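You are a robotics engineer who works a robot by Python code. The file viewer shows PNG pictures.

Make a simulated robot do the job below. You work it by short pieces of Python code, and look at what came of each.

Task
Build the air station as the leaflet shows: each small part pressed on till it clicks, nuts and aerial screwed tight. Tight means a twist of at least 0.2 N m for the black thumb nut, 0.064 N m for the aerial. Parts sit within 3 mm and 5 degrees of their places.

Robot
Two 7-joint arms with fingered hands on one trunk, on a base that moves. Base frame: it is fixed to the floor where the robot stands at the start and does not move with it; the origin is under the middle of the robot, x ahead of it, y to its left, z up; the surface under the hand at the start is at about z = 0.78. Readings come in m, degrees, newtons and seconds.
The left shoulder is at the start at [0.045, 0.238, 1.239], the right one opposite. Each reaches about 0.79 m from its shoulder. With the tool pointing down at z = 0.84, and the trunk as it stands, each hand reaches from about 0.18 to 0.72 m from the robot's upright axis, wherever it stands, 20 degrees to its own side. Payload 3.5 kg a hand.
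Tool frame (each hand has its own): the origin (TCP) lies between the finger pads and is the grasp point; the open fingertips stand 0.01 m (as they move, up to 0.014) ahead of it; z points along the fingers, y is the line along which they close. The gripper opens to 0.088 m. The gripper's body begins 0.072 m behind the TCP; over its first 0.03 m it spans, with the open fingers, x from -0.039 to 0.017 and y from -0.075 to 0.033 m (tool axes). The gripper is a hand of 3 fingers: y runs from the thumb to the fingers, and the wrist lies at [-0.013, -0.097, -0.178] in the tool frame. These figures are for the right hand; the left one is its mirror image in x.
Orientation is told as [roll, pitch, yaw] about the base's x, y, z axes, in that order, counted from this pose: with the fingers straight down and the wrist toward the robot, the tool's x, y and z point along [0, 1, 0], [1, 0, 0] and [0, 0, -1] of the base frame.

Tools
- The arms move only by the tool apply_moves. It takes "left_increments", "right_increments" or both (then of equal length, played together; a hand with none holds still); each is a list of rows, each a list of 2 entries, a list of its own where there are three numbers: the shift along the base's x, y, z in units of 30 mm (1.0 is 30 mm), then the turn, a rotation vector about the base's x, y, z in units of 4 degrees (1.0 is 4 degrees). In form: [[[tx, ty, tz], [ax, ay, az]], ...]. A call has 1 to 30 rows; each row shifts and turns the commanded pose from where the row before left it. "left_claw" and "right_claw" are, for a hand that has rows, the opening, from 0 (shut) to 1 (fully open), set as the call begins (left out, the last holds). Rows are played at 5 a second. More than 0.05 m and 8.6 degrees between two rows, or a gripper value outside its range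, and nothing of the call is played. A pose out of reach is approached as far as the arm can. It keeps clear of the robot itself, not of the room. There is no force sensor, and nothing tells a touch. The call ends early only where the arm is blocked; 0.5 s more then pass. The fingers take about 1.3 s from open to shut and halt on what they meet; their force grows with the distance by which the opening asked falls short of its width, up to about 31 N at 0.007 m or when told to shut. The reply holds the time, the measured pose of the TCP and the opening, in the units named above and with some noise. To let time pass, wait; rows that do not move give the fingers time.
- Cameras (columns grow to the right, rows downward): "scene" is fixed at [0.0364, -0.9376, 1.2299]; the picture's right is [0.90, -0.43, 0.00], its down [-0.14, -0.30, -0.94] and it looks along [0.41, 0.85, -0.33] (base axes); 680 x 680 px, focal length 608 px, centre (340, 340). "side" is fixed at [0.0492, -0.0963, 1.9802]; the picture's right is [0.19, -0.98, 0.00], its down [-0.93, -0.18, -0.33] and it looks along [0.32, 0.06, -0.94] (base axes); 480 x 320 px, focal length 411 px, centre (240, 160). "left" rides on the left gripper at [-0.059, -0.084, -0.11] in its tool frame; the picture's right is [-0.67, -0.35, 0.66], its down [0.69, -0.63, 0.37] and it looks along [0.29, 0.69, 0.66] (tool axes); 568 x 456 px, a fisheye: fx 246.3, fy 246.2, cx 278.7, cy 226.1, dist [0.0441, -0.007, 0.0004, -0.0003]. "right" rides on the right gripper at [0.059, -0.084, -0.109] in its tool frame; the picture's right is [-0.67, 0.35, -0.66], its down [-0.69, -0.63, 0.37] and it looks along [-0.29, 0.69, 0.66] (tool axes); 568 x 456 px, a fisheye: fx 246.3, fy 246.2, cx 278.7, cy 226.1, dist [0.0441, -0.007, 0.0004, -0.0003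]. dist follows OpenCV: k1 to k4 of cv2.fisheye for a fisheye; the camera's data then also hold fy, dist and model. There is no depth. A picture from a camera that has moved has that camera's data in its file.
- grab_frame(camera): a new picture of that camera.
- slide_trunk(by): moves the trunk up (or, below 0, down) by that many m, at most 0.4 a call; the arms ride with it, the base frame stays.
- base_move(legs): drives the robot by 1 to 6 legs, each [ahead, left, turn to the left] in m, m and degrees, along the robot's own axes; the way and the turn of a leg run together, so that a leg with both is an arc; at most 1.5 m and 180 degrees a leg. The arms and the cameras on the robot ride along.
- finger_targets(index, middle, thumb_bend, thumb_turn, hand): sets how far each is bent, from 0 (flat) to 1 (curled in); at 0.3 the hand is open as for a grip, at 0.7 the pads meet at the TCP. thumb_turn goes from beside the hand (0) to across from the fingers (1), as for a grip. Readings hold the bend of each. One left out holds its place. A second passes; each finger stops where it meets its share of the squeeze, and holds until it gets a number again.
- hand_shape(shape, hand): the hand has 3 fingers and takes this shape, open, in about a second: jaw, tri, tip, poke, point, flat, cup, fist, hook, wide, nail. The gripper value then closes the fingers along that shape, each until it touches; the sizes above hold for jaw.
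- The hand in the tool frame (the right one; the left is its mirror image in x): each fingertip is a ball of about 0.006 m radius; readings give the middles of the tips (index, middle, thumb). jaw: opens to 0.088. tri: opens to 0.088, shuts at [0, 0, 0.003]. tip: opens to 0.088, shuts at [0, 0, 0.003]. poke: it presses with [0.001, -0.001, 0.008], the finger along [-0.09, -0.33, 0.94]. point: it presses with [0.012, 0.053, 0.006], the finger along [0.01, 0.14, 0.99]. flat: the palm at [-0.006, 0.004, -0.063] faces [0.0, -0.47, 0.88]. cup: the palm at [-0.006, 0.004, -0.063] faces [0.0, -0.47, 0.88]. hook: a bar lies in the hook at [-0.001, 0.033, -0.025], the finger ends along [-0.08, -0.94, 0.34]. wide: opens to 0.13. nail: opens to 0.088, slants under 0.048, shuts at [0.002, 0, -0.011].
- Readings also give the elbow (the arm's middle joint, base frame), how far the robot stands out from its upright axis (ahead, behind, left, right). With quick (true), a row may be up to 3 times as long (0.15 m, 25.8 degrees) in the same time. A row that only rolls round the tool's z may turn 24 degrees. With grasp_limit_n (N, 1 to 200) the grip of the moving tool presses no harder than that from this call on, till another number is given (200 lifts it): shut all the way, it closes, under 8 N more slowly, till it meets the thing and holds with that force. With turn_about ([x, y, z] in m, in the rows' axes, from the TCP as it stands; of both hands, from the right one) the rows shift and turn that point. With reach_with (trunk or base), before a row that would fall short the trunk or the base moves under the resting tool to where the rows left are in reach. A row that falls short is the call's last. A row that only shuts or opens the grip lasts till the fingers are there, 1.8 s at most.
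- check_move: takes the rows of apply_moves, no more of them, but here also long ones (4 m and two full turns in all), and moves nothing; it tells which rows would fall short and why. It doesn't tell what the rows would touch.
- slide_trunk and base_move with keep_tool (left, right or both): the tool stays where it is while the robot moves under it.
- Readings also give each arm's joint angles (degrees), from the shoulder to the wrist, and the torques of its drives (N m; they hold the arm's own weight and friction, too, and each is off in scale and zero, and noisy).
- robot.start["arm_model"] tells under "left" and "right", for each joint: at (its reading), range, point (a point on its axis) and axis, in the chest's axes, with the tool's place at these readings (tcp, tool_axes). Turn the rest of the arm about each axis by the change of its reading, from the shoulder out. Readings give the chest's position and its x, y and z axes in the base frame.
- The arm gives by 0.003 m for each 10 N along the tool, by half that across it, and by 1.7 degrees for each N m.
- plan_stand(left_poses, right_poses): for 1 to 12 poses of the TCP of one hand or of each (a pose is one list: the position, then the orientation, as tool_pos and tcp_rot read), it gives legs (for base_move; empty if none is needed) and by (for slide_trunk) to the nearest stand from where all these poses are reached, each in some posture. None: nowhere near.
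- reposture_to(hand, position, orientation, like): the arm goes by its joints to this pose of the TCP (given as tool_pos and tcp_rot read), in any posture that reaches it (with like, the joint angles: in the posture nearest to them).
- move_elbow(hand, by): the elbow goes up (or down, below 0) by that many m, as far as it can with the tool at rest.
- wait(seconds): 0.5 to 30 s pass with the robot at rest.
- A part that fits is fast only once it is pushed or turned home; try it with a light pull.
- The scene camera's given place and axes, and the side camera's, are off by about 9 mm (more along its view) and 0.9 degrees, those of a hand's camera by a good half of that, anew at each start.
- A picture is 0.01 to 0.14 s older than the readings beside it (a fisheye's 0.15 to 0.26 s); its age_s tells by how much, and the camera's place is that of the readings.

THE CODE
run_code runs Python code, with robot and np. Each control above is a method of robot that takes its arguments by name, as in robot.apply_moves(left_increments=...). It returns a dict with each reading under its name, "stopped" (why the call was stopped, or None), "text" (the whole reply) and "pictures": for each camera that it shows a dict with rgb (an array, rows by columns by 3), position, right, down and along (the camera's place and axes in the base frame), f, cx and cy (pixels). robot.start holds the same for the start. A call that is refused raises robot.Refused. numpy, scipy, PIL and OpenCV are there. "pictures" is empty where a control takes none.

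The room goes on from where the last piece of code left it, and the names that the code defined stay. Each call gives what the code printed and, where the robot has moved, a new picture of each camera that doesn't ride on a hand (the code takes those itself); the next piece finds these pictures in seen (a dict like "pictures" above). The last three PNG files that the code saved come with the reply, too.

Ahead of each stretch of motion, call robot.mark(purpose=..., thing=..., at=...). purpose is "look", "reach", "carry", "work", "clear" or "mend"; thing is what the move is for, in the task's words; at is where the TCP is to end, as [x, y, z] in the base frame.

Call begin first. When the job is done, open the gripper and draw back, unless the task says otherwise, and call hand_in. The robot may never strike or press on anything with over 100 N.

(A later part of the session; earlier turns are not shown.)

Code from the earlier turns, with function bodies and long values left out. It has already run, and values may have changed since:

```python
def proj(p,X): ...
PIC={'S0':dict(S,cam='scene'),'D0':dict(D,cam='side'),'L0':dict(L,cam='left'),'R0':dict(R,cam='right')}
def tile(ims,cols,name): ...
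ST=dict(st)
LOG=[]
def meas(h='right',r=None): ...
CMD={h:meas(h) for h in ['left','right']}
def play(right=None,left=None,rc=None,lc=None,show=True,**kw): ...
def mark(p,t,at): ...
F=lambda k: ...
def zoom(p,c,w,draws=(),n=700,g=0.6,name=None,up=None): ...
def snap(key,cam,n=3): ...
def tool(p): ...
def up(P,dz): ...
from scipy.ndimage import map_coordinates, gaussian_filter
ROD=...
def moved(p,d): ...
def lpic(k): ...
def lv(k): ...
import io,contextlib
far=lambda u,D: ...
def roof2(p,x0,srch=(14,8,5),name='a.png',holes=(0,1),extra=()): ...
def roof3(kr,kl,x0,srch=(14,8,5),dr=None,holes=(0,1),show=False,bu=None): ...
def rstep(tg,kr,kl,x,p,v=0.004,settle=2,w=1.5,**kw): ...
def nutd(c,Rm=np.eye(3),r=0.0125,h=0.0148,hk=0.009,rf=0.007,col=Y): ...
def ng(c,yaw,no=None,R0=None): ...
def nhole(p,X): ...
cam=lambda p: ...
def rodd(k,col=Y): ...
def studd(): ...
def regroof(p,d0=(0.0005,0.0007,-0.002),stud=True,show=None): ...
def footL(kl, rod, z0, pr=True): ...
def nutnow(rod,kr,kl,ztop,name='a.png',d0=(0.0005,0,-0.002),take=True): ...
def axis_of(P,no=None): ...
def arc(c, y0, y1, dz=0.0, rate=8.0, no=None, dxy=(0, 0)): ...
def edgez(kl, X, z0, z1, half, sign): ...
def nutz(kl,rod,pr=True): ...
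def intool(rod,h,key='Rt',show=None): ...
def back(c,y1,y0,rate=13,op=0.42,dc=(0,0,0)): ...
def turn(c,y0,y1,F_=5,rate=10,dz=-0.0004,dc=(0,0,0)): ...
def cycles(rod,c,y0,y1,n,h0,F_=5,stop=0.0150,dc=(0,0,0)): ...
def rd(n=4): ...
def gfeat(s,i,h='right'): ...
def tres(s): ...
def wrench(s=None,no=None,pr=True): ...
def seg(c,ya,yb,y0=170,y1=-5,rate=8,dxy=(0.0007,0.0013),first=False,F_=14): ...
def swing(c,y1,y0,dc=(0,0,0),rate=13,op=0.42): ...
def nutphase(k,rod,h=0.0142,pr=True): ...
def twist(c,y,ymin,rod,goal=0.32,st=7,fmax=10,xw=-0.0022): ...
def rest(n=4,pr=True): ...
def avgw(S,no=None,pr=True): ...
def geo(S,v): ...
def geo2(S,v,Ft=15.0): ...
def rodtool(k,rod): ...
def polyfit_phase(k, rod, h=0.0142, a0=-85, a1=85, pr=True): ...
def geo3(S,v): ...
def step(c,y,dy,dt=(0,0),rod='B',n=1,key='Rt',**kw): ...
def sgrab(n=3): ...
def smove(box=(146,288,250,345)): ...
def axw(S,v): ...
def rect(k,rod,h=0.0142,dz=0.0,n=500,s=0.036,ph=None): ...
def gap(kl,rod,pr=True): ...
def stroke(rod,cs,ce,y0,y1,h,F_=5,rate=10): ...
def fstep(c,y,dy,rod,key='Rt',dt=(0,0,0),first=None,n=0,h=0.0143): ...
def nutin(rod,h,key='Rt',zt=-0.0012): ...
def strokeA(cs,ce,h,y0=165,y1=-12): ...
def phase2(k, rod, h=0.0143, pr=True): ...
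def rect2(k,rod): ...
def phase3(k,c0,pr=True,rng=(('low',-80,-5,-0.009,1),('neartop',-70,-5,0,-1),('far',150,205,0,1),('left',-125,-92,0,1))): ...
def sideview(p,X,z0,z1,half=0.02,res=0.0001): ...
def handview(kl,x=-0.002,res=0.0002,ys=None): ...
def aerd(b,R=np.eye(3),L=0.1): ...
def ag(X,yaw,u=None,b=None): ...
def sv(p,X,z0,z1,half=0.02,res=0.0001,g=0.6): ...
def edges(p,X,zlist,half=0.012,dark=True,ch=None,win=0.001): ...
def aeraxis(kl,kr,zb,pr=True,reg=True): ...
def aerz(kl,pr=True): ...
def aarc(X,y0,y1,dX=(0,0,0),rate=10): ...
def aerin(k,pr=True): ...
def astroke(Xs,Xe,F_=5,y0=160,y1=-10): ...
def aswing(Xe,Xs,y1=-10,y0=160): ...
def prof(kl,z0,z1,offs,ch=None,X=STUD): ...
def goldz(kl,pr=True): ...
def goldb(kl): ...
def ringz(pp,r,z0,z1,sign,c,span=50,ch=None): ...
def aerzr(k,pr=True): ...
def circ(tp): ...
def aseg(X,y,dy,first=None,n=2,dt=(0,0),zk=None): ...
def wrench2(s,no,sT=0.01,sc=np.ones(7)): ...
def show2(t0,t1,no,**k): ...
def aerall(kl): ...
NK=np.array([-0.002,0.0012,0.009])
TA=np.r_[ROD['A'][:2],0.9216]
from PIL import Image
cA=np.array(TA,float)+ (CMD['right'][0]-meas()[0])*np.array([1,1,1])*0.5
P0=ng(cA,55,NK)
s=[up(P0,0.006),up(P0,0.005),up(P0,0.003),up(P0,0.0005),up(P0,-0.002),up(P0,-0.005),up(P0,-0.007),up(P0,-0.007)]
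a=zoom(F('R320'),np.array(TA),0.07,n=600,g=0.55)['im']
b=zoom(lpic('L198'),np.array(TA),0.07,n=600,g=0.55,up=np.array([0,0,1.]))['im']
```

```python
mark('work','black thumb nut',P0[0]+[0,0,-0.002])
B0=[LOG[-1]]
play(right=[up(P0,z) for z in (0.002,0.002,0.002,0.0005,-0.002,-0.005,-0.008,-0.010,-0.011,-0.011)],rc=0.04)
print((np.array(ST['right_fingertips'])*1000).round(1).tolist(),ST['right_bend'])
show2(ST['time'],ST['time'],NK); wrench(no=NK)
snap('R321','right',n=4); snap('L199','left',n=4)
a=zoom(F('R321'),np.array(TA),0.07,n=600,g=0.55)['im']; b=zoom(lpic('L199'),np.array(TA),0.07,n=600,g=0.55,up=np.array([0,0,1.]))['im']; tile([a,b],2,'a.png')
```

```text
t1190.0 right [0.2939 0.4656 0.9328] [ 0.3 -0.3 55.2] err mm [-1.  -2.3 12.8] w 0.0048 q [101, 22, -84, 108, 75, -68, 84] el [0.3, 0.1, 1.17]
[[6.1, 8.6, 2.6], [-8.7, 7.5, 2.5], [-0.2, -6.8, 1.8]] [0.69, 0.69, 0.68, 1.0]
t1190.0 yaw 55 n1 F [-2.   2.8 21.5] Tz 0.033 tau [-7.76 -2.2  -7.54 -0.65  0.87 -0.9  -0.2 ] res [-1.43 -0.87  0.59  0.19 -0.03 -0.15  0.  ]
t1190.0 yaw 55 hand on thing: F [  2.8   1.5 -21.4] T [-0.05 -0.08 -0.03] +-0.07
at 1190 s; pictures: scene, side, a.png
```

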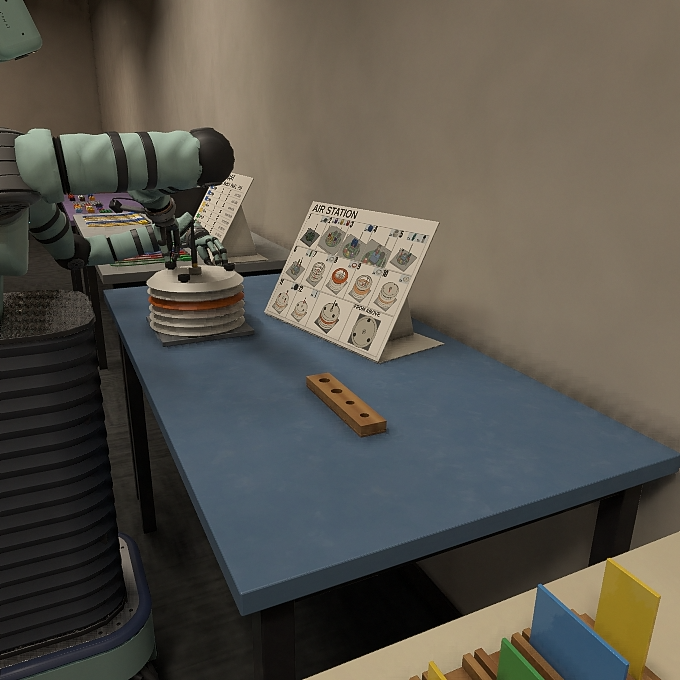

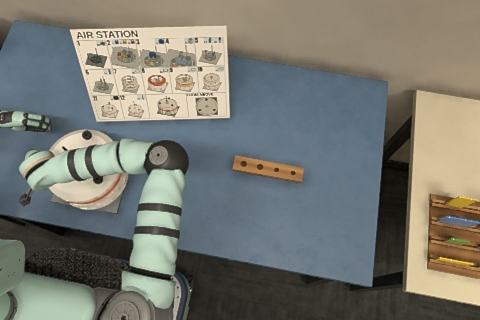

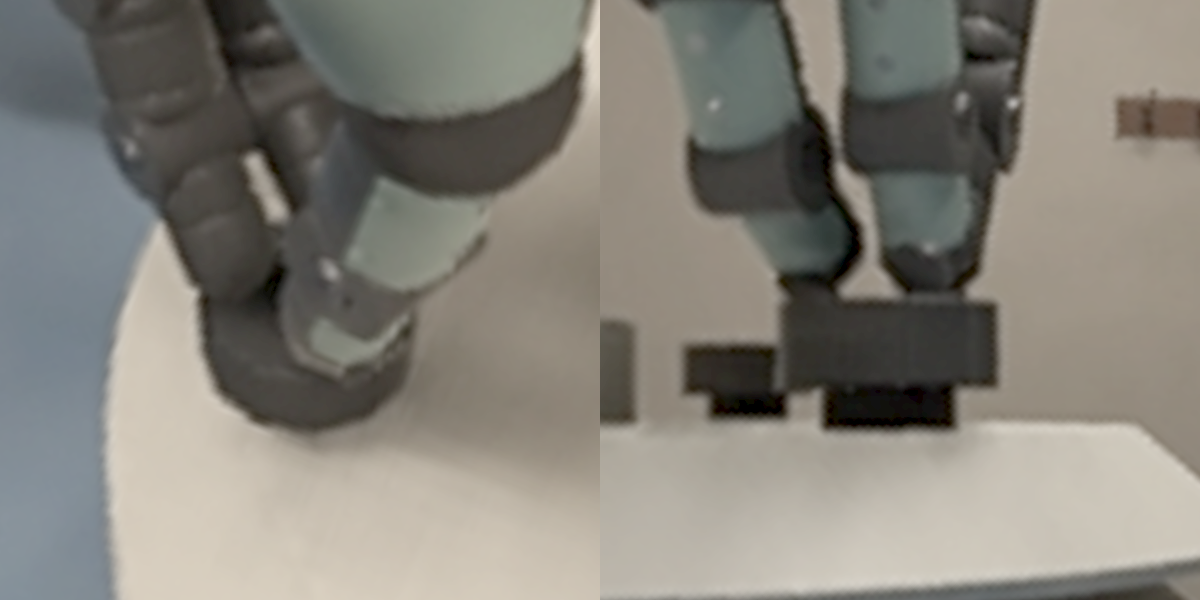

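```python
cP=cA+np.array([0.0007,0.0015,-0.018])
mark('work','black thumb nut',ng(cA,30,NK)[0])
play(right=[ng(cA+(cP-cA)*[u,u,0]+[0,0,z],55,NK) for u,z in ((0.3,-0.013),(0.7,-0.016),(1,-0.018),(1,-0.018))])
t0=ST['time']; rest(3,False); show2(t0,ST['time'],NK); print((np.array(ST['right_fingertips'])*1000).round(1).tolist(),ST['right_bend'])
snap('L200','left',n=4)
s=arc(cP,55,30,rate=7,no=NK); play(right=s+[s[-1]])
t1=ST['time']; rest(3,False); show2(t1,ST['time'],NK); print((np.array(ST['right_fingertips'])*1000).round(1).tolist(),ST['right_bend'])
snap('R322','right',n=4); snap('L201','left',n=4)
a=zoom(F('R322'),np.array(TA),0.07,n=600,g=0.55)['im']; b=[zoom(lpic(k),np.array(TA),0.07,n=600,g=0.55,up=np.array([0,0,1.]))['im'] for k in ('L200','L201')]; tile([a]+b,3,'a.png')
```

```text
t1191.3 right [0.2925 0.4678 0.9319] [ 0.2 -0.2 55.2] err mm [-3.1 -1.6 18.9] w 0.0038 q [101, 21, -84, 108, 75, -68, 83] el [0.3, 0.11, 1.17]
t1192.8 yaw 55 n4 F [-0.6  4.4 34.2] Tz 0.019 tau [-12.26  -4.05 -11.92  -0.08   1.6   -0.87  -0.21] res [-2.06 -0.67  0.66  0.43 -0.07 -0.14  0.01]
[[5.0, 7.4, 4.1], [-9.5, 7.6, 2.8], [-0.3, -8.0, 2.8]] [0.68, 0.68, 0.69, 1.0]
t1194.4 right [0.2944 0.4693 0.933 ] [ 0.  -0.5 30.5] err mm [-1.5 -1.1 20.1] w 0.0023 q [106, 15, -86, 107, 78, -87, 118] el [0.3, 0.14, 1.18]
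t1195.9 yaw 30 n4 F [ 6.1  2.8 38. ] Tz 0.124 tau [-13.06  -4.96 -11.05   1.51   2.92   2.24  -0.11] res [-1.74  2.13  0.36  0.08 -0.01  0.2  -0.01]
[[5.3, 6.2, 3.0], [-9.5, 6.0, 2.9], [3.1, -12.1, 2.2]] [0.7, 0.7, 0.67, 0.99]
at 1196 s; pictures: scene, side, a.png
```

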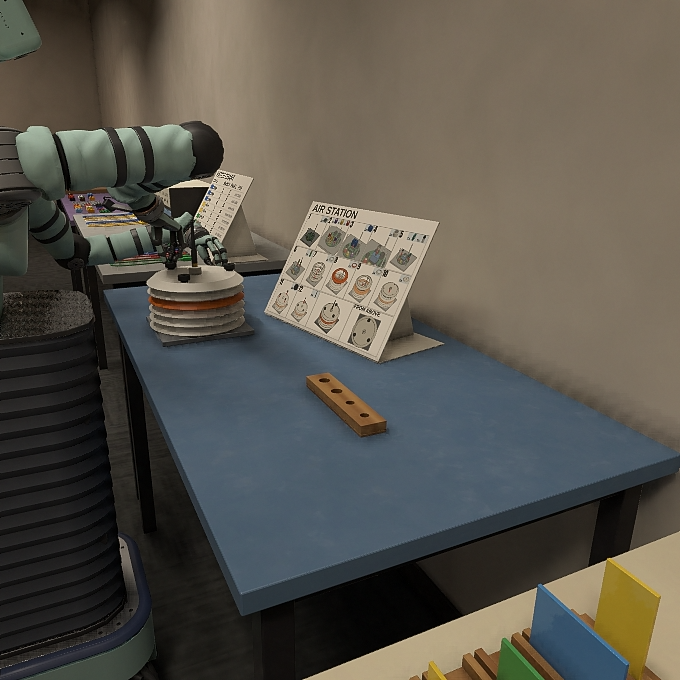

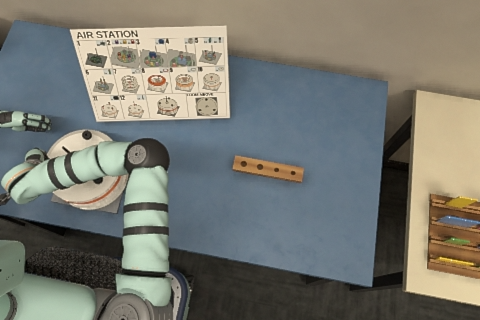

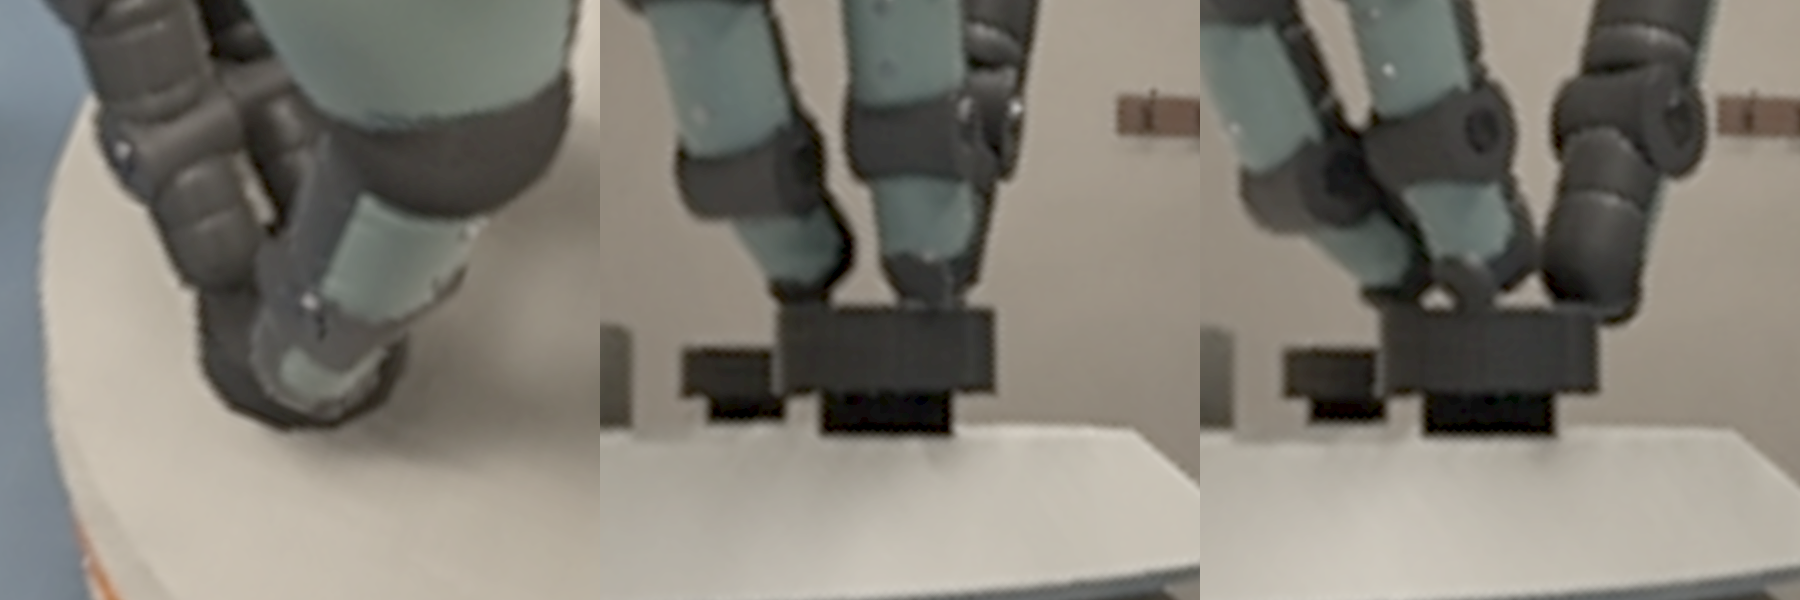

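```python
ims=[]
for k in ('L198','L199','L200','L201'):
    if k=='L201': snap('L201','left',n=16)
    q=zoom(lpic(k),np.array(TA)+[0,0,-0.004],0.04,n=500,g=1.0,up=np.array([0,0,1.]))['im'].astype(float).mean(2)
    ims.append(np.dstack([np.clip((q-8)/22,0,1)*255]*3).astype(np.uint8))
tile(ims,4,'a.png')
snap('R322','right',n=16); ims=[]
for k in ('R318','R320','R321','R322'):
    q=zoom(F(k),np.array(TA),0.05,n=500,g=0.5,up=np.array([1,0,0.]))['im']; ims.append(q)
tile(ims,4,'b.png')
```

```text
at 1196 s; pictures: a.png, b.png
```

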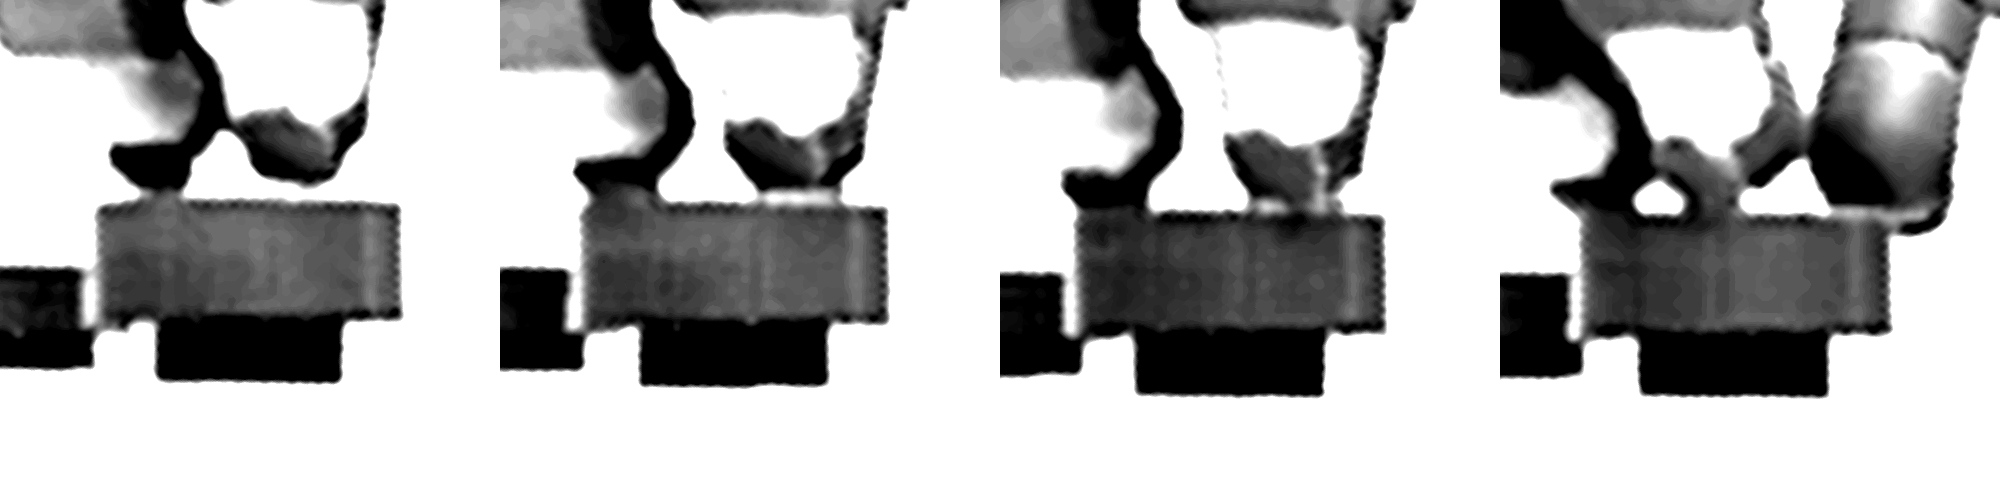

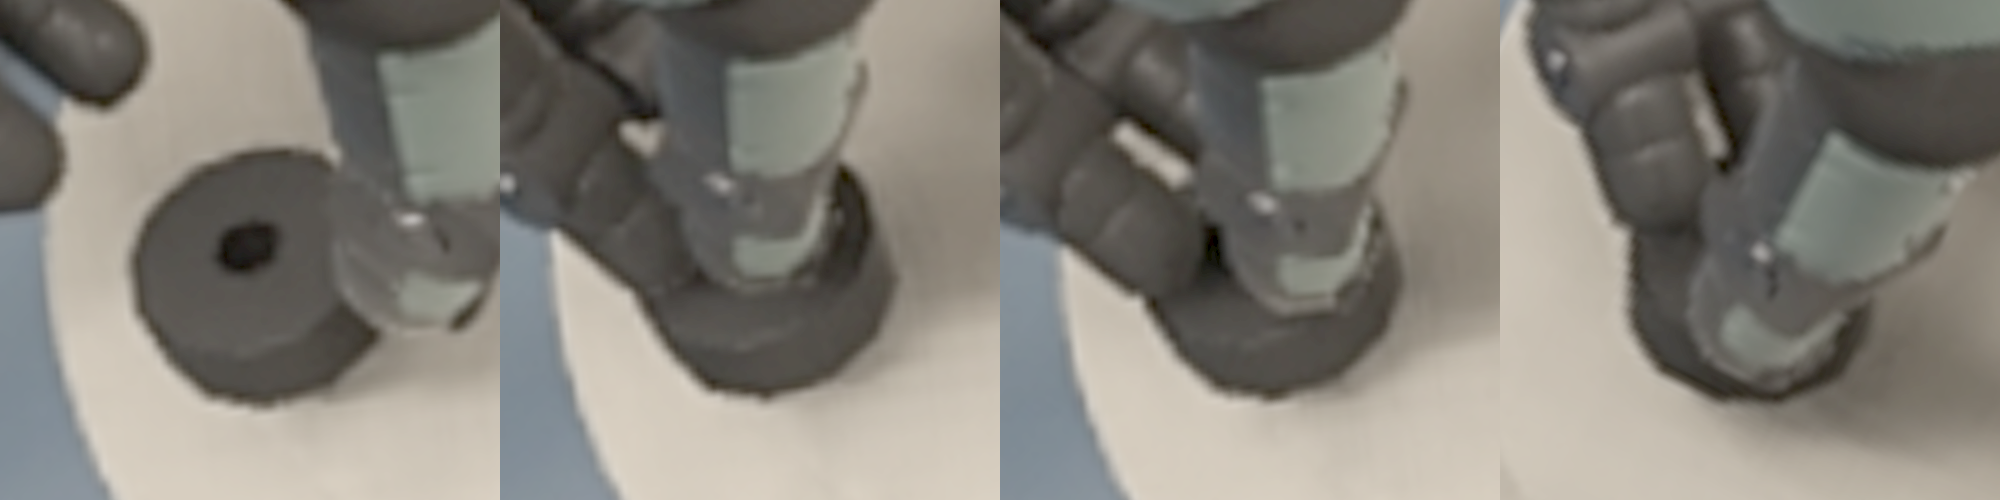

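```python
P1=ng(cA,30,NK); mark('clear','black thumb nut',P1[0]+[0,0,0.007])
c0=axis_of(CMD['right'],NK)
play(right=[ng(c0+(cA+[0,0,0.003]-c0)*u,30,NK) for u in (0.25,0.6,0.9,1.0)],show=False)
play(right=[up(P1,0.006),up(P1,0.007),up(P1,0.007),up(P1,0.007)],rc=0.36)
snap('R323','right',n=12); v,ph=nutphase('R323','A'); phase2('R323','A'); phase2('R318','A'); nutphase('R318','A')
tile([rect('R318','A'),rect('R323','A'),rect('R318','A',dz=-0.009),rect('R323','A',dz=-0.009)],4,'a.png')
```

```text
t1198.8 right [0.2939 0.469  0.9386] [ 0.1 -0.3 30.2] err mm [-1.3  0.1  0.6] w 0.0309 q [107, 16, -86, 108, 80, -88, 119] el [0.3, 0.14, 1.19]
    in tool [-2.2  1.3 15.5] phase 13.2 amp 0.19
R323 ['low 13.5 (0.19)', 'neartop 14.0 (0.11)', 'far 13.5 (0.09)', 'left 21.3 (0.16)']
R318 ['low 27.7 (0.17)', 'neartop 29.1 (0.22)', 'far 26.0 (0.16)', 'left 23.1 (0.14)']
    in tool [-2.3  1.9 16.2] phase 27.8 amp 0.20
at 1199 s; pictures: scene, side, a.png
```

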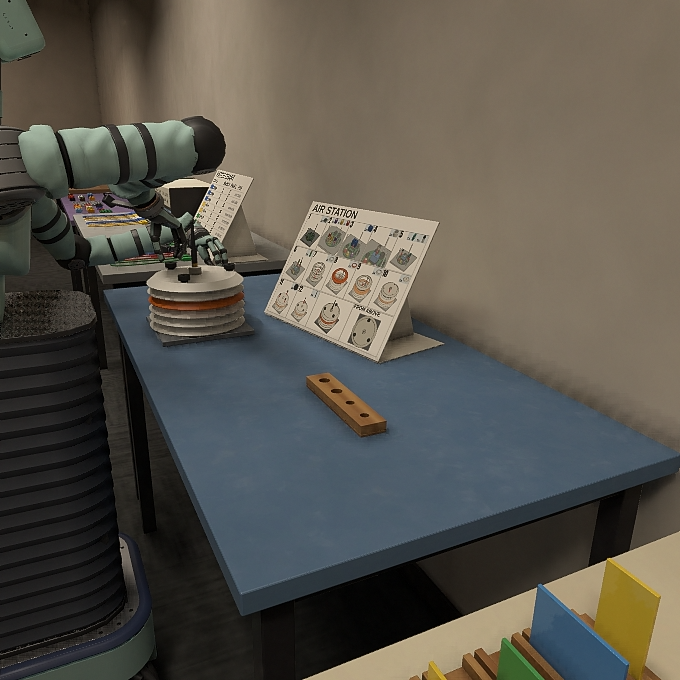

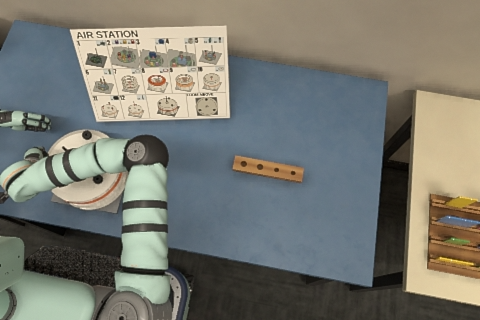

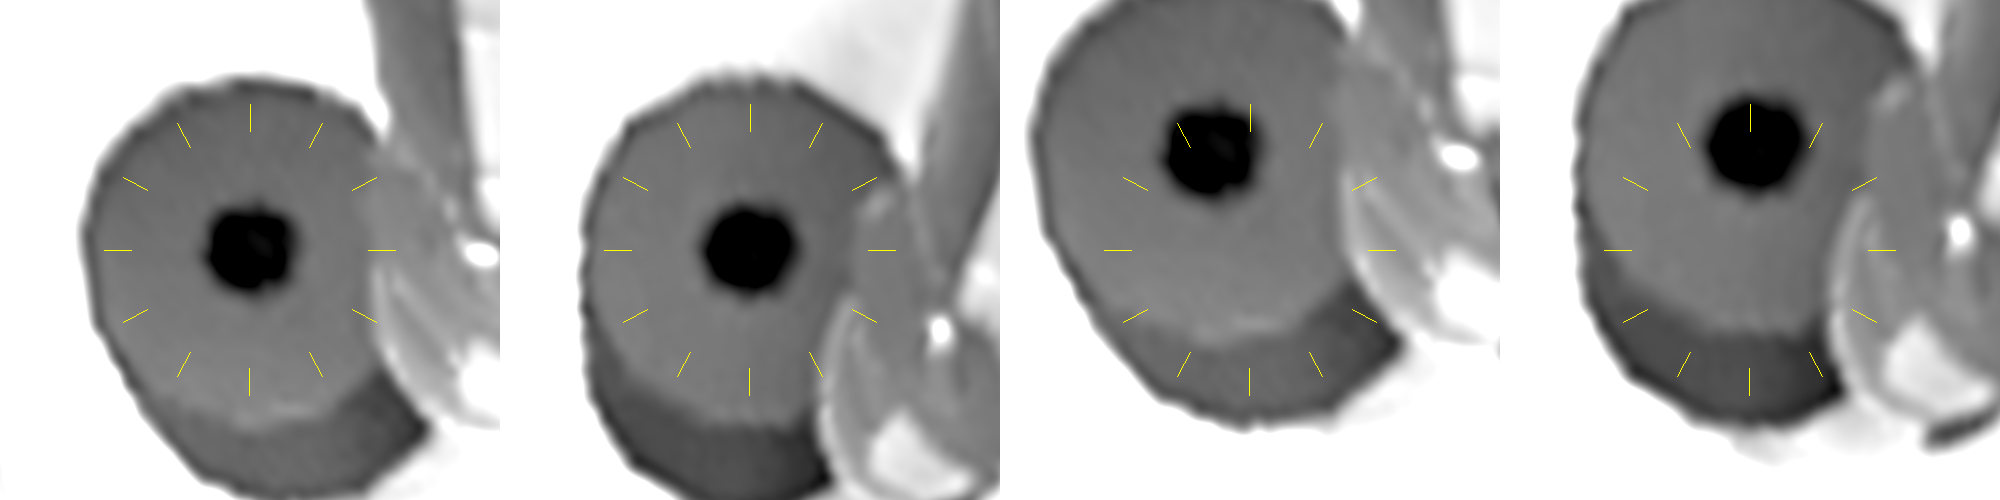

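```python
NK2=np.array([-0.002,0.0,0.009])
def tips(): return (np.array(ST['right_fingertips'])*1000).round(1).tolist()
def pressat(c,yaw,comp,depth=0.018):
    return [ng(c+np.r_[np.array(comp)*max(0,-z)/depth,z],yaw,NK2) for z in (0.0015,-0.001,-0.005,-0.010,-0.015,-depth)]
c1=axis_of(CMD['right'],NK2)
mark('reach','black thumb nut',ng(cA,72,NK2)[0])
s=arc(c1,30,72,dz=(cA[2]+0.004-c1[2]),rate=9,no=NK2,dxy=(cA-c1)[:2])
play(right=s,rc=0.025,show=False); print(tips())
mark('work','black thumb nut',ng(cA,50,NK2)[0])
cP=cA+[0.0025,0.0012,-0.018]
s=pressat(cA,72,(0.0025,0.0012)); play(right=s+[s[-1]]); print(tips()); show2(ST['time'],ST['time'],NK2); snap('L202','left',n=4)
s=arc(cP,72,50,rate=7,no=NK2,dxy=(-0.001,0)); play(right=s+[s[-1]]); print(tips()); show2(ST['time'],ST['time'],NK2); snap('L203','left',n=4); snap('R324','right',n=6)
a=zoom(F('R324'),np.array(TA),0.07,n=600,g=0.55)['im']; b=[zoom(lpic(k),np.array(TA),0.07,n=600,g=0.55,up=np.array([0,0,1.]))['im'] for k in ('L202','L203')]; tile([a]+b,3,'a.png')
```

```text
[[4.2, 4.9, 3.2], [-8.8, 5.4, 3.0], [0.5, -8.1, 1.8]]
STOPPED stopped in row 7 (right hand): the arm was blocked; the commanded pose is now the measured one
time: 1202.3
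left_tool_pos: [0.4253, 0.5439, 0.8812]
left_tcp_rot: [0.2, -40.1, -75.1]
left_gripper_width: 0.0173
left_shape: jaw
left_bend: [0.62, 0.62, 0.62, 1.0]
left_fingertips: [[-0.0049, 0.015, 0.0033], [0.0096, 0.0149, 0.0033], [0.0002, -0.0159, 0.003]]
left_joint angles: [24.7, 37.5, 2.1, 85.7, 136.3, -90.1, -46.5]
left_joint torques: [6.85, 7.18, 5.6, 2.92, 0.33, 0.32, -0.08]
left_elbow: [0.1024, 0.7265, 0.9155]
right_tool_pos: [0.2956, 0.4706, 0.9332]
right_tcp_rot: [0.2, 0.0, 71.9]
right_gripper_width: 0.0005
right_shape: jaw
right_bend: [0.68, 0.7, 0.7, 1.0]
right_fingertips: [[0.0
t1202.3 right [0.2956 0.4706 0.9332] [ 0.2  0.  71.9] err mm [0. 0. 0.] w 0.0005 q [97, 23, -81, 105, 82, -60, 55] el [0.31, 0.09, 1.15]
[[5.8, 7.1, 4.1], [-9.5, 6.9, 3.2], [-1.2, -9.1, 3.6]]
t1202.3 yaw 72 n1 F [0.8 0.2 4.8] Tz -0.033 tau [-1.53 -0.83 -1.87  0.46  0.25 -0.14  0.03] res [ 0.01 -0.02 -0.03  0.22 -0.04 -0.01  0.  ]
STOPPED stopped in row 4 (right hand): the arm was blocked; the commanded pose is now the measured one
time: 1203.6
left_tool_pos: [0.4267, 0.5441, 0.8792]
left_tcp_rot: [0.1, -40.1, -75.0]
left_gripper_width: 0.0173
left_shape: jaw
left_bend: [0.62, 0.62, 0.62, 1.0]
left_fingertips: [[-0.0049, 0.015, 0.0033], [0.0096, 0.0149, 0.0033], [0.0002, -0.0159, 0.003]]
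left_joint angles: [24.8, 37.4, 2.0, 85.6, 136.2, -90.1, -46.5]
left_joint torques: [7.05, 7.34, 5.85, 2.68, 0.34, 0.28, -0.08]
left_elbow: [0.1012, 0.727, 0.9139]
right_tool_pos: [0.299, 0.4734, 0.9306]
right_tcp_rot: [0.3, -0.4, 61.2]
right_gripper_width: 0.0045
right_shape: jaw
right_bend: [0.71, 0.71, 0.73, 1.0]
right_fingertips: [[0
t1203.6 right [0.299  0.4734 0.9306] [ 0.3 -0.4 61.2] err mm [0. 0. 0.] w 0.0045 q [98, 22, -81, 107, 76, -66, 73] el [0.3, 0.1, 1.15]
[[5.2, 4.8, 2.7], [-9.0, 4.5, 2.4], [-0.4, -4.5, 0.7]]
t1203.6 yaw 61 n1 F [-0.6 -1.8  3.7] Tz -0.033 tau [-1.85  0.   -1.79  0.28  0.36 -0.34 -0.03] res [-0.44 -0.07  0.11  0.14 -0.02 -0.02  0.  ]
at 1204 s; pictures: scene, side, a.png
```

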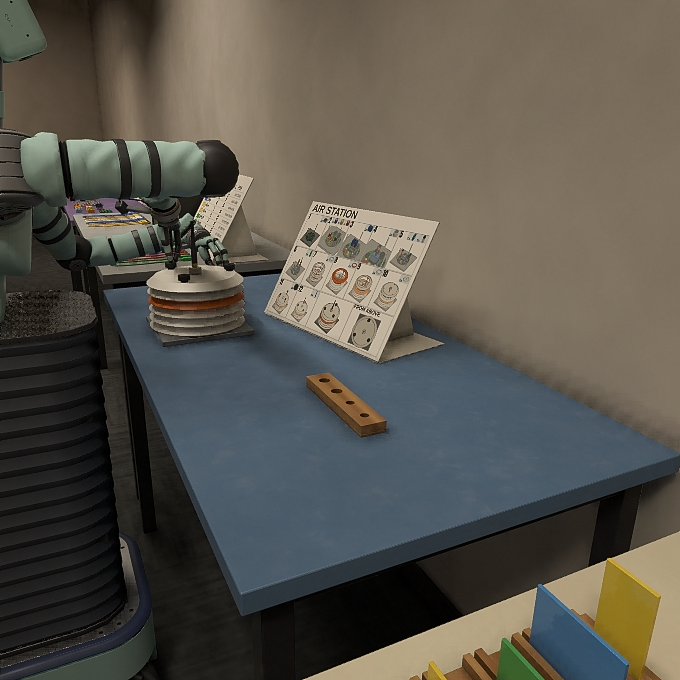

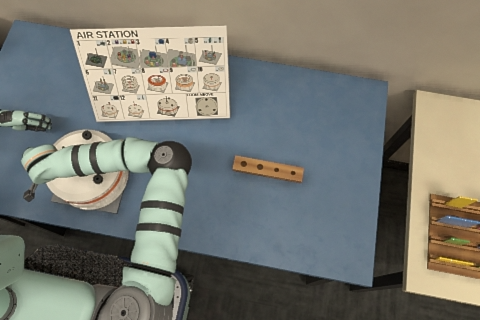

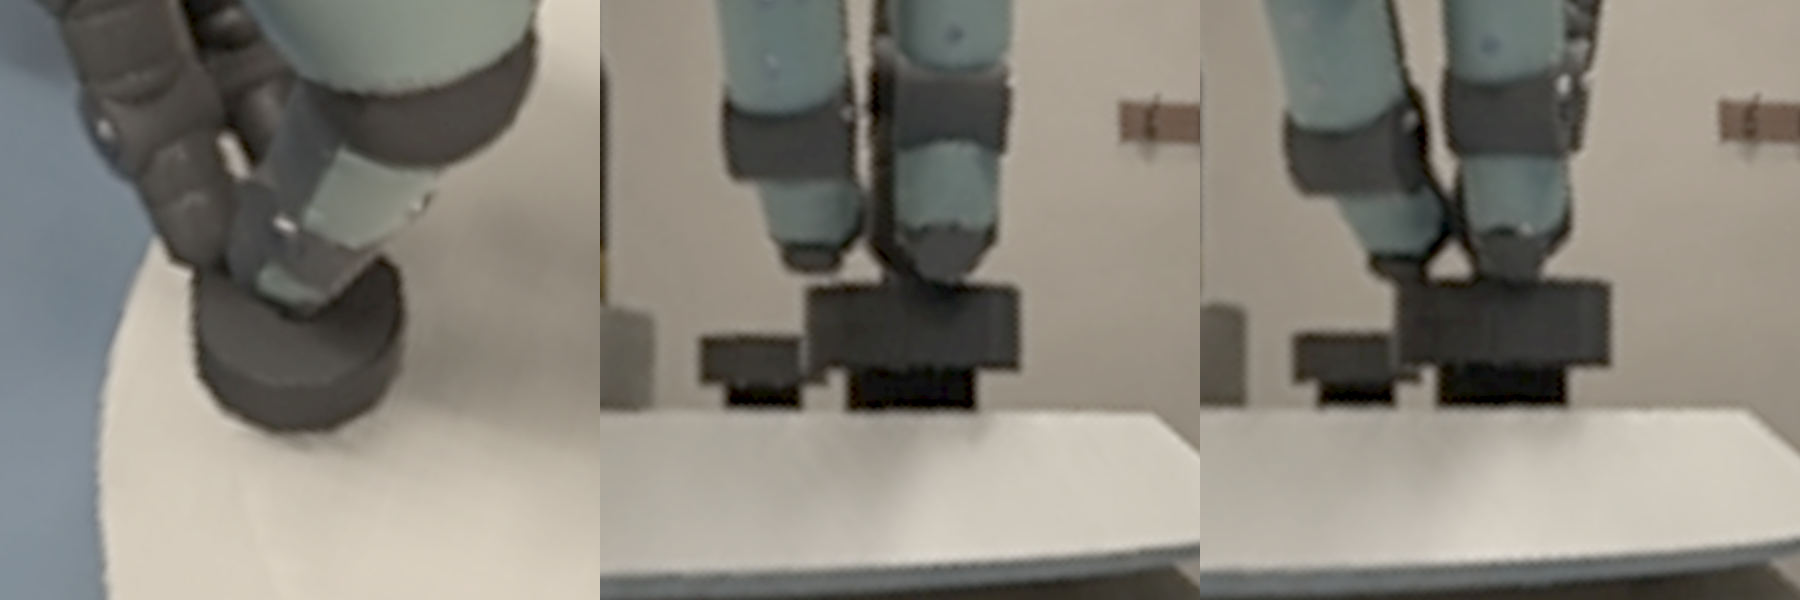

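```python
def nutph(k,rod,pr=True,a0=-85,a1=-2):
    p=F(k)
    with contextlib.redirect_stdout(io.StringIO()): d=regroof(p)
    pp=moved(p,d); c=np.r_[ROD[rod][:2],0.9216]; t,Rm=tool(p); v=Rm.T@(c-t-d[:3])
    g=pp['rgb'].astype(float).mean(2); cam=pp['position']-c; ac=np.arctan2(cam[1],cam[0]); A=ac+np.radians(np.arange(a0,a1,1.0)); R_=np.arange(0.0095,0.0155,0.00005)
    P=c+np.array([0,0,-0.009])+R_[None,:,None]*np.stack([np.cos(A),np.sin(A),0*A],1)[:,None]; U=proj(pp,P); V=map_coordinates(g,[U[...,1],U[...,0]],order=3); D=np.gradient(V,axis=1)
    j=D.argmax(1); ok=D.max(1)>0.5*np.percentile(D.max(1),80); r=np.array([((D[i]-0.5*D[i,j[i]]).clip(0)*R_).sum()/(D[i]-0.5*D[i,j[i]]).clip(0).sum() for i in range(len(A))])
    B=np.stack([np.ones_like(A),np.cos(A),np.sin(A),np.cos(12*A),np.sin(12*A)],1)[ok]; th=np.linalg.lstsq(B,r[ok],rcond=None)[0]; ph=np.degrees(np.arctan2(th[4],th[3]))/12%30
    if pr: print(k,'    in tool',(v*1000).round(1),'phase %.1f amp %.2f'%(ph,np.hypot(*th[3:])*1000),'r %.1f'%(r[ok].mean()*1000))
    return v,ph
for k in ('R318','R320','R321','R322','R323','R324'): nutph(k,'A'); nutph(k,'A',a0=-60,a1=30)
mark('mend','black thumb nut',ng(np.array(TA)+[0,0,0.005],68,NK2)[0])
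p,Rm=CMD['right']; cT=np.array(TA)+[0,0,0.002]
c1=axis_of(CMD['right'],NK2)+[0,0,0.004]
s=[up(CMD['right'],0.002),up(CMD['right'],0.004)]+arc(c1,61.2,68,dz=cT[2]+0.003-c1[2],rate=4,no=NK2,dxy=(cT-c1)[:2])
play(right=s+[s[-1]]); print(tips()); snap('R325','right',n=8); nutph('R325','A'); nutph('R325','A',a0=-60,a1=30); snap('L204','left',n=4)
a=zoom(F('R325'),np.array(TA),0.07,n=600,g=0.55)['im']; b=[zoom(lpic(k),np.array(TA),0.07,n=600,g=0.55,up=np.array([0,0,1.]))['im'] for k in ('L204',)]; tile([a]+b,2,'a.png')
```

```text
R318     in tool [-2.3  1.8 16.2] phase 27.2 amp 0.20 r 13.0
R318     in tool [-2.3  1.8 16.2] phase 26.2 amp 0.17 r 13.1
R320     in tool [-2.2  1.5 11.6] phase 24.0 amp 0.19 r 12.8
R320     in tool [-2.2  1.5 11.6] phase 24.7 amp 0.20 r 12.9
R321     in tool [-3.   2.4 10.5] phase 27.8 amp 0.20 r 12.9
R321     in tool [-3.   2.4 10.5] phase 28.1 amp 0.23 r 13.1
R322     in tool [-3.5 -0.7  9.3] phase 14.9 amp 0.12 r 13.1
R322     in tool [-3.5 -0.7  9.3] phase 16.0 amp 0.18 r 13.1
R323     in tool [-2.3  1.4 15.5] phase 13.4 amp 0.19 r 13.1
R323     in tool [-2.3  1.4 15.5] phase 13.7 amp 0.23 r 13.2
R324     in tool [-1.3 -5.4  8.9] phase 14.0 amp 0.16 r 12.6
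R324     in tool [-1.3 -5.4  8.9] phase 15.2 amp 0.14 r 12.6
t1205.1 right [0.2947 0.4658 0.9359] [-0.3 -0.1 68.3] err mm [-0.7 -2.4  0.3] w 0.0032 q [98, 24, -81, 107, 80, -63, 62] el [0.3, 0.09, 1.15]
[[4.6, 6.9, 3.8], [-8.9, 7.8, 2.5], [0.8, -9.1, 2.2]]
R325     in tool [-1.8  2.5 12.8] phase 18.8 amp 0.16 r 13.2
R325     in tool [-1.8  2.5 12.8] phase 16.8 amp 0.18 r 13.4
at 1205 s; pictures: scene, side, a.png
```

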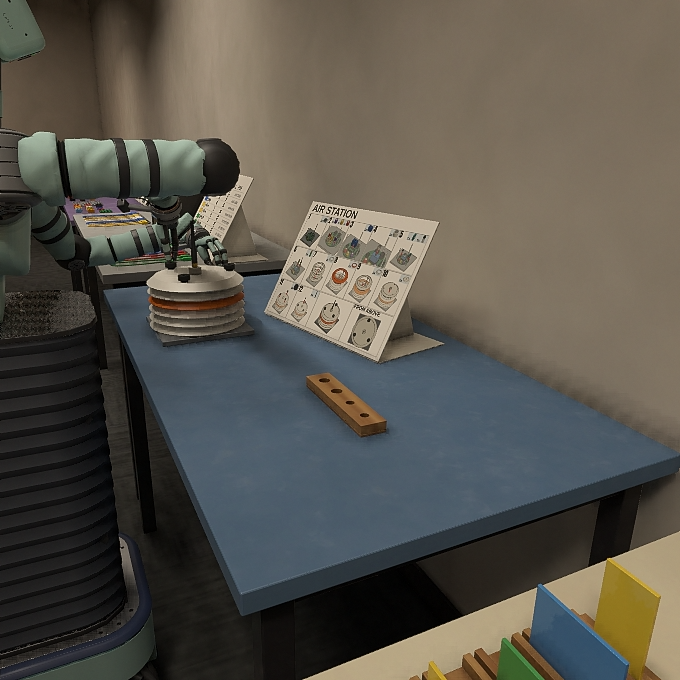

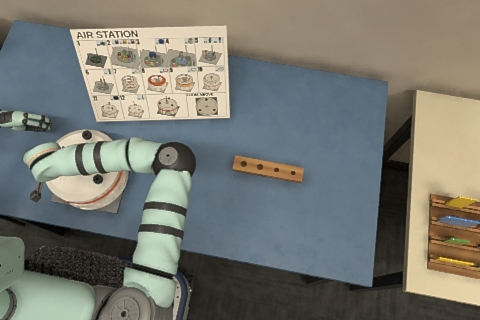

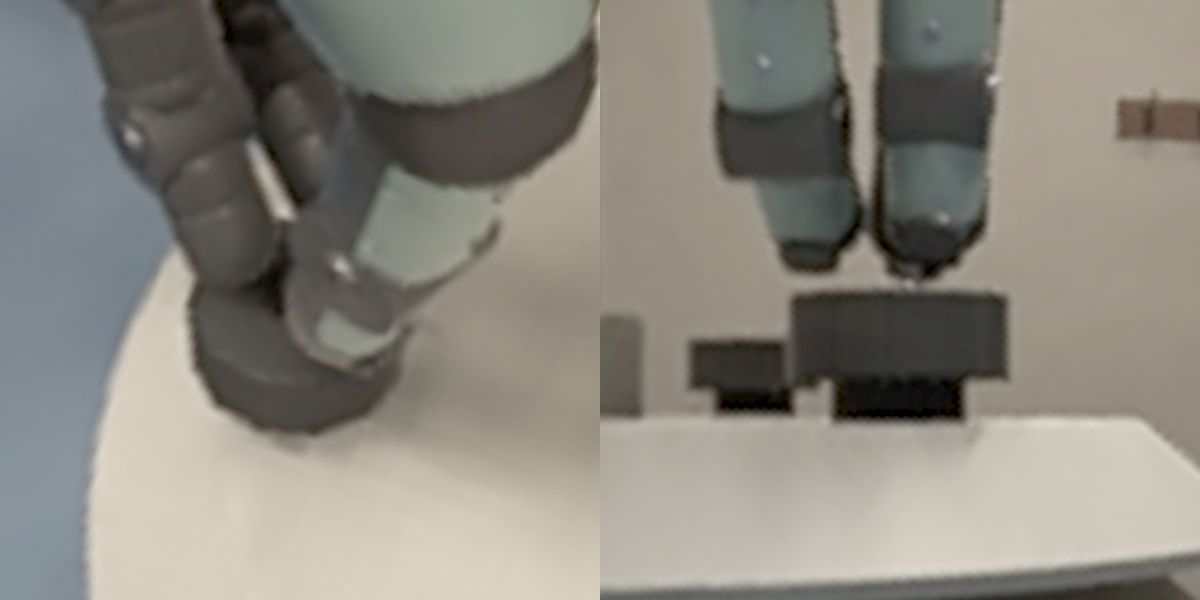

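```python
def press2(c,yaw,depth=0.0175):
    r=play(right=[ng(c+[0,0,z],yaw,NK2) for z in (0.0015,-0.001,-0.004,-0.007,-0.010,-0.011)],show=False)
    if r.get('stopped'): return False
    r=play(right=[ng(c+[0,0,z],yaw,NK2) for z in (-0.013,-0.0155,-depth)])
    return not r.get('stopped')
def twist(c,y0,y1,depth=0.0175):
    s=arc(c+[0,0,-depth],y0,y1,rate=7,no=NK2); r=play(right=s+[s[-1]]); print(tips()); show2(ST['time'],ST['time'],NK2); return not r.get('stopped')
def look2(kr,kl,rod,T):
    snap(kr,'right',n=8); snap(kl,'left',n=4); nutph(kr,rod); nutph(kr,rod,a0=-60,a1=30)
    a=zoom(F(kr),np.array(T),0.07,n=600,g=0.55)['im']; b=zoom(lpic(kl),np.array(T),0.07,n=600,g=0.55,up=np.array([0,0,1.]))['im']; tile([a,b],2,'a.png')
snap('R325','right',n=8); v,ph=nutph('R325','A')
c2=axis_of(CMD['right'],NK2)+CMD['right'][1]@np.r_[v[0]+0.0023,v[1]-0.0012,v[2]-0.0105]
print(c2)
mark('work','black thumb nut',ng(np.array(TA),45,NK2)[0])
if press2(c2,68):
    print(tips()); show2(ST['time'],ST['time'],NK2); twist(c2,68,45)
look2('R326','L205','A',TA)
```

```text
R325     in tool [-1.8  2.5 12.8] phase 18.9 amp 0.16 r 13.2
[0.2973 0.4689 0.9243]
t1207.6 right [0.2942 0.4668 0.9331] [-0.2 -0.4 68. ] err mm [-1.3 -2.8 17.3] w 0.0036 q [97, 23, -81, 106, 79, -62, 62] el [0.3, 0.09, 1.15]
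[[4.7, 6.9, 3.5], [-9.3, 7.3, 2.4], [-0.1, -8.8, 1.7]]
t1207.6 yaw 68 n1 F [-0.4 -1.7 28.6] Tz 0.037 tau [-11.19  -3.37 -10.91   0.29   1.36  -1.84  -0.23] res [-1.96 -1.48  1.    0.33 -0.06 -0.24  0.01]
t1209.3 right [0.2949 0.4702 0.9321] [-0.3 -0.7 45.3] err mm [-1.  -0.1 16.3] w 0.0043 q [100, 19, -83, 108, 74, -79, 98] el [0.3, 0.12, 1.16]
[[4.9, 3.2, 2.5], [-8.3, 7.6, 2.1], [-1.9, -10.1, 2.8]]
t1209.3 yaw 45 n1 F [-1.4 -0.5 28.1] Tz -0.158 tau [-11.16  -1.85 -10.42  -0.12   2.28  -0.33  -0.11] res [-2.21 -0.04  0.57  0.19 -0.03 -0.05 -0.  ]
R326     in tool [-4.3  0.3  8.3] phase 15.4 amp 0.18 r 13.2
R326     in tool [-4.3  0.3  8.3] phase 14.1 amp 0.18 r 13.4
at 1209 s; pictures: scene, side, a.png
```

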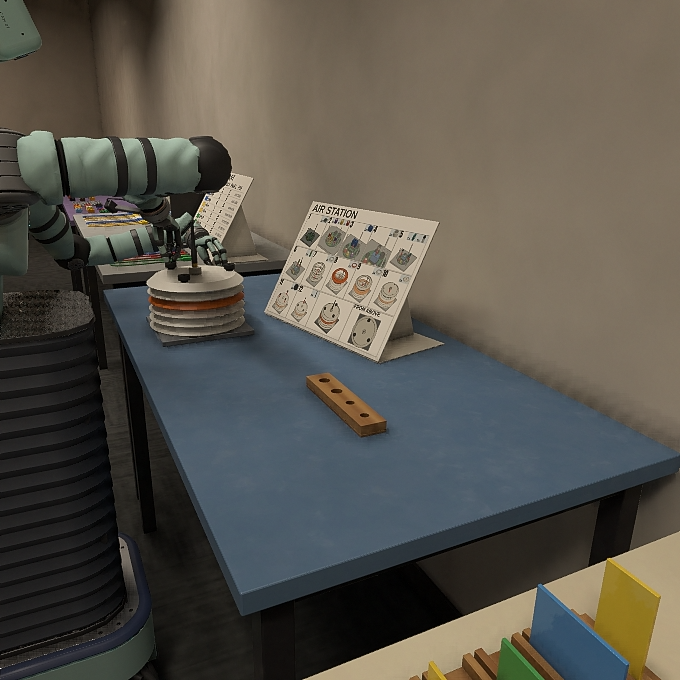

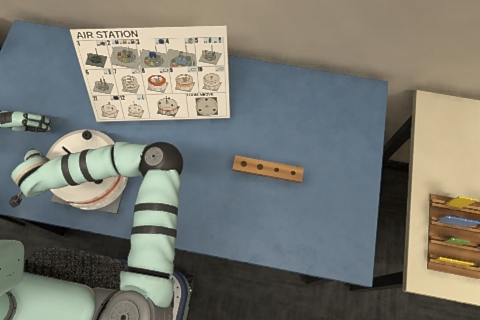

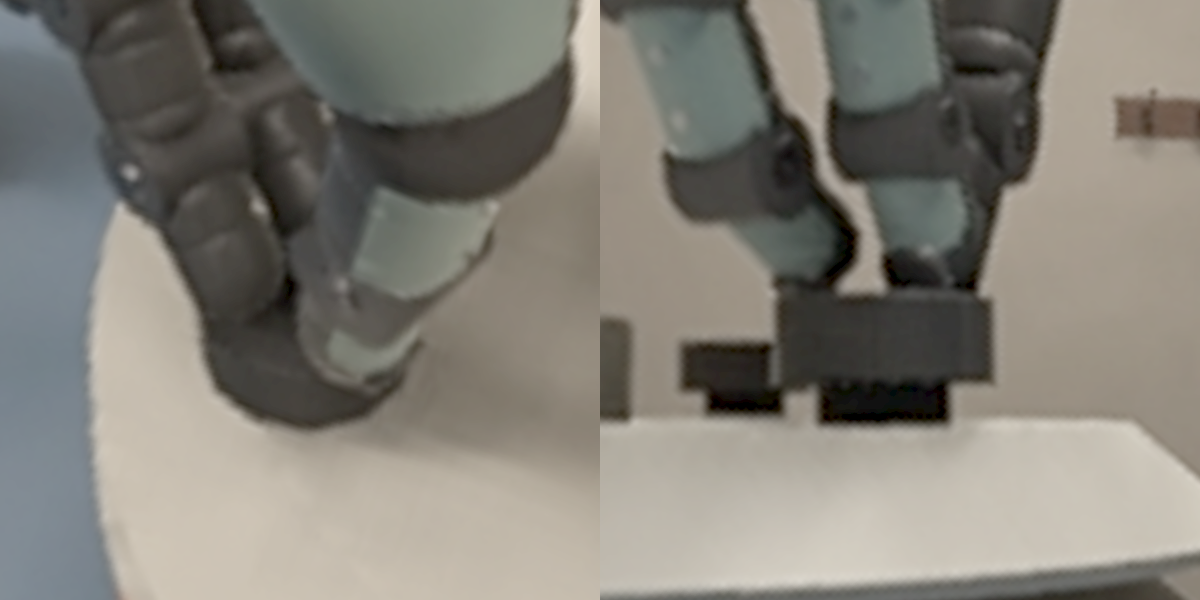

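```python
mark('work','black thumb nut',ng(np.array(TA),25,NK2)[0])
c3=c2+CMD['right'][1]@np.array([-0.001,-0.0005,0])
s=arc(c2+[0,0,-0.0175],45,25,dz=-0.002,rate=7,no=NK2,dxy=(c3-c2)[:2]); r=play(right=s+[s[-1]]); print(tips(),ST['right_bend']); t1=ST['time']
if not r.get('stopped'): rest(2,False)
show2(t1,ST['time'],NK2); print(tips())
look2('R327','L206','A',TA)
```

```text
t1211.0 right [0.2921 0.4714 0.9311] [-0.1 -1.2 25.7] err mm [-4.7  1.8 17.3] w 0.0057 q [104, 14, -85, 107, 80, -94, 125] el [0.3, 0.15, 1.17]
[[5.1, 6.3, 2.3], [-8.8, 8.1, 3.1], [5.2, -9.2, 2.1]] [0.71, 0.69, 0.68, 0.99]
t1212.0 yaw 26 n3 F [-1.5  1.2 36.2] Tz 0.054 tau [-13.06  -2.05 -12.07   0.06   3.23   1.18  -0.33] res [-1.83  1.36  0.64 -0.24  0.03  0.12 -0.01]
[[5.3, 8.2, 2.9], [-8.3, 5.7, 4.2], [-1.6, -5.7, 1.8]]
R327     in tool [-4.5  0.9 10.4] phase 4.7 amp 0.18 r 13.1
R327     in tool [-4.5  0.9 10.4] phase 5.0 amp 0.17 r 13.2
at 1212 s; pictures: scene, side, a.png
```

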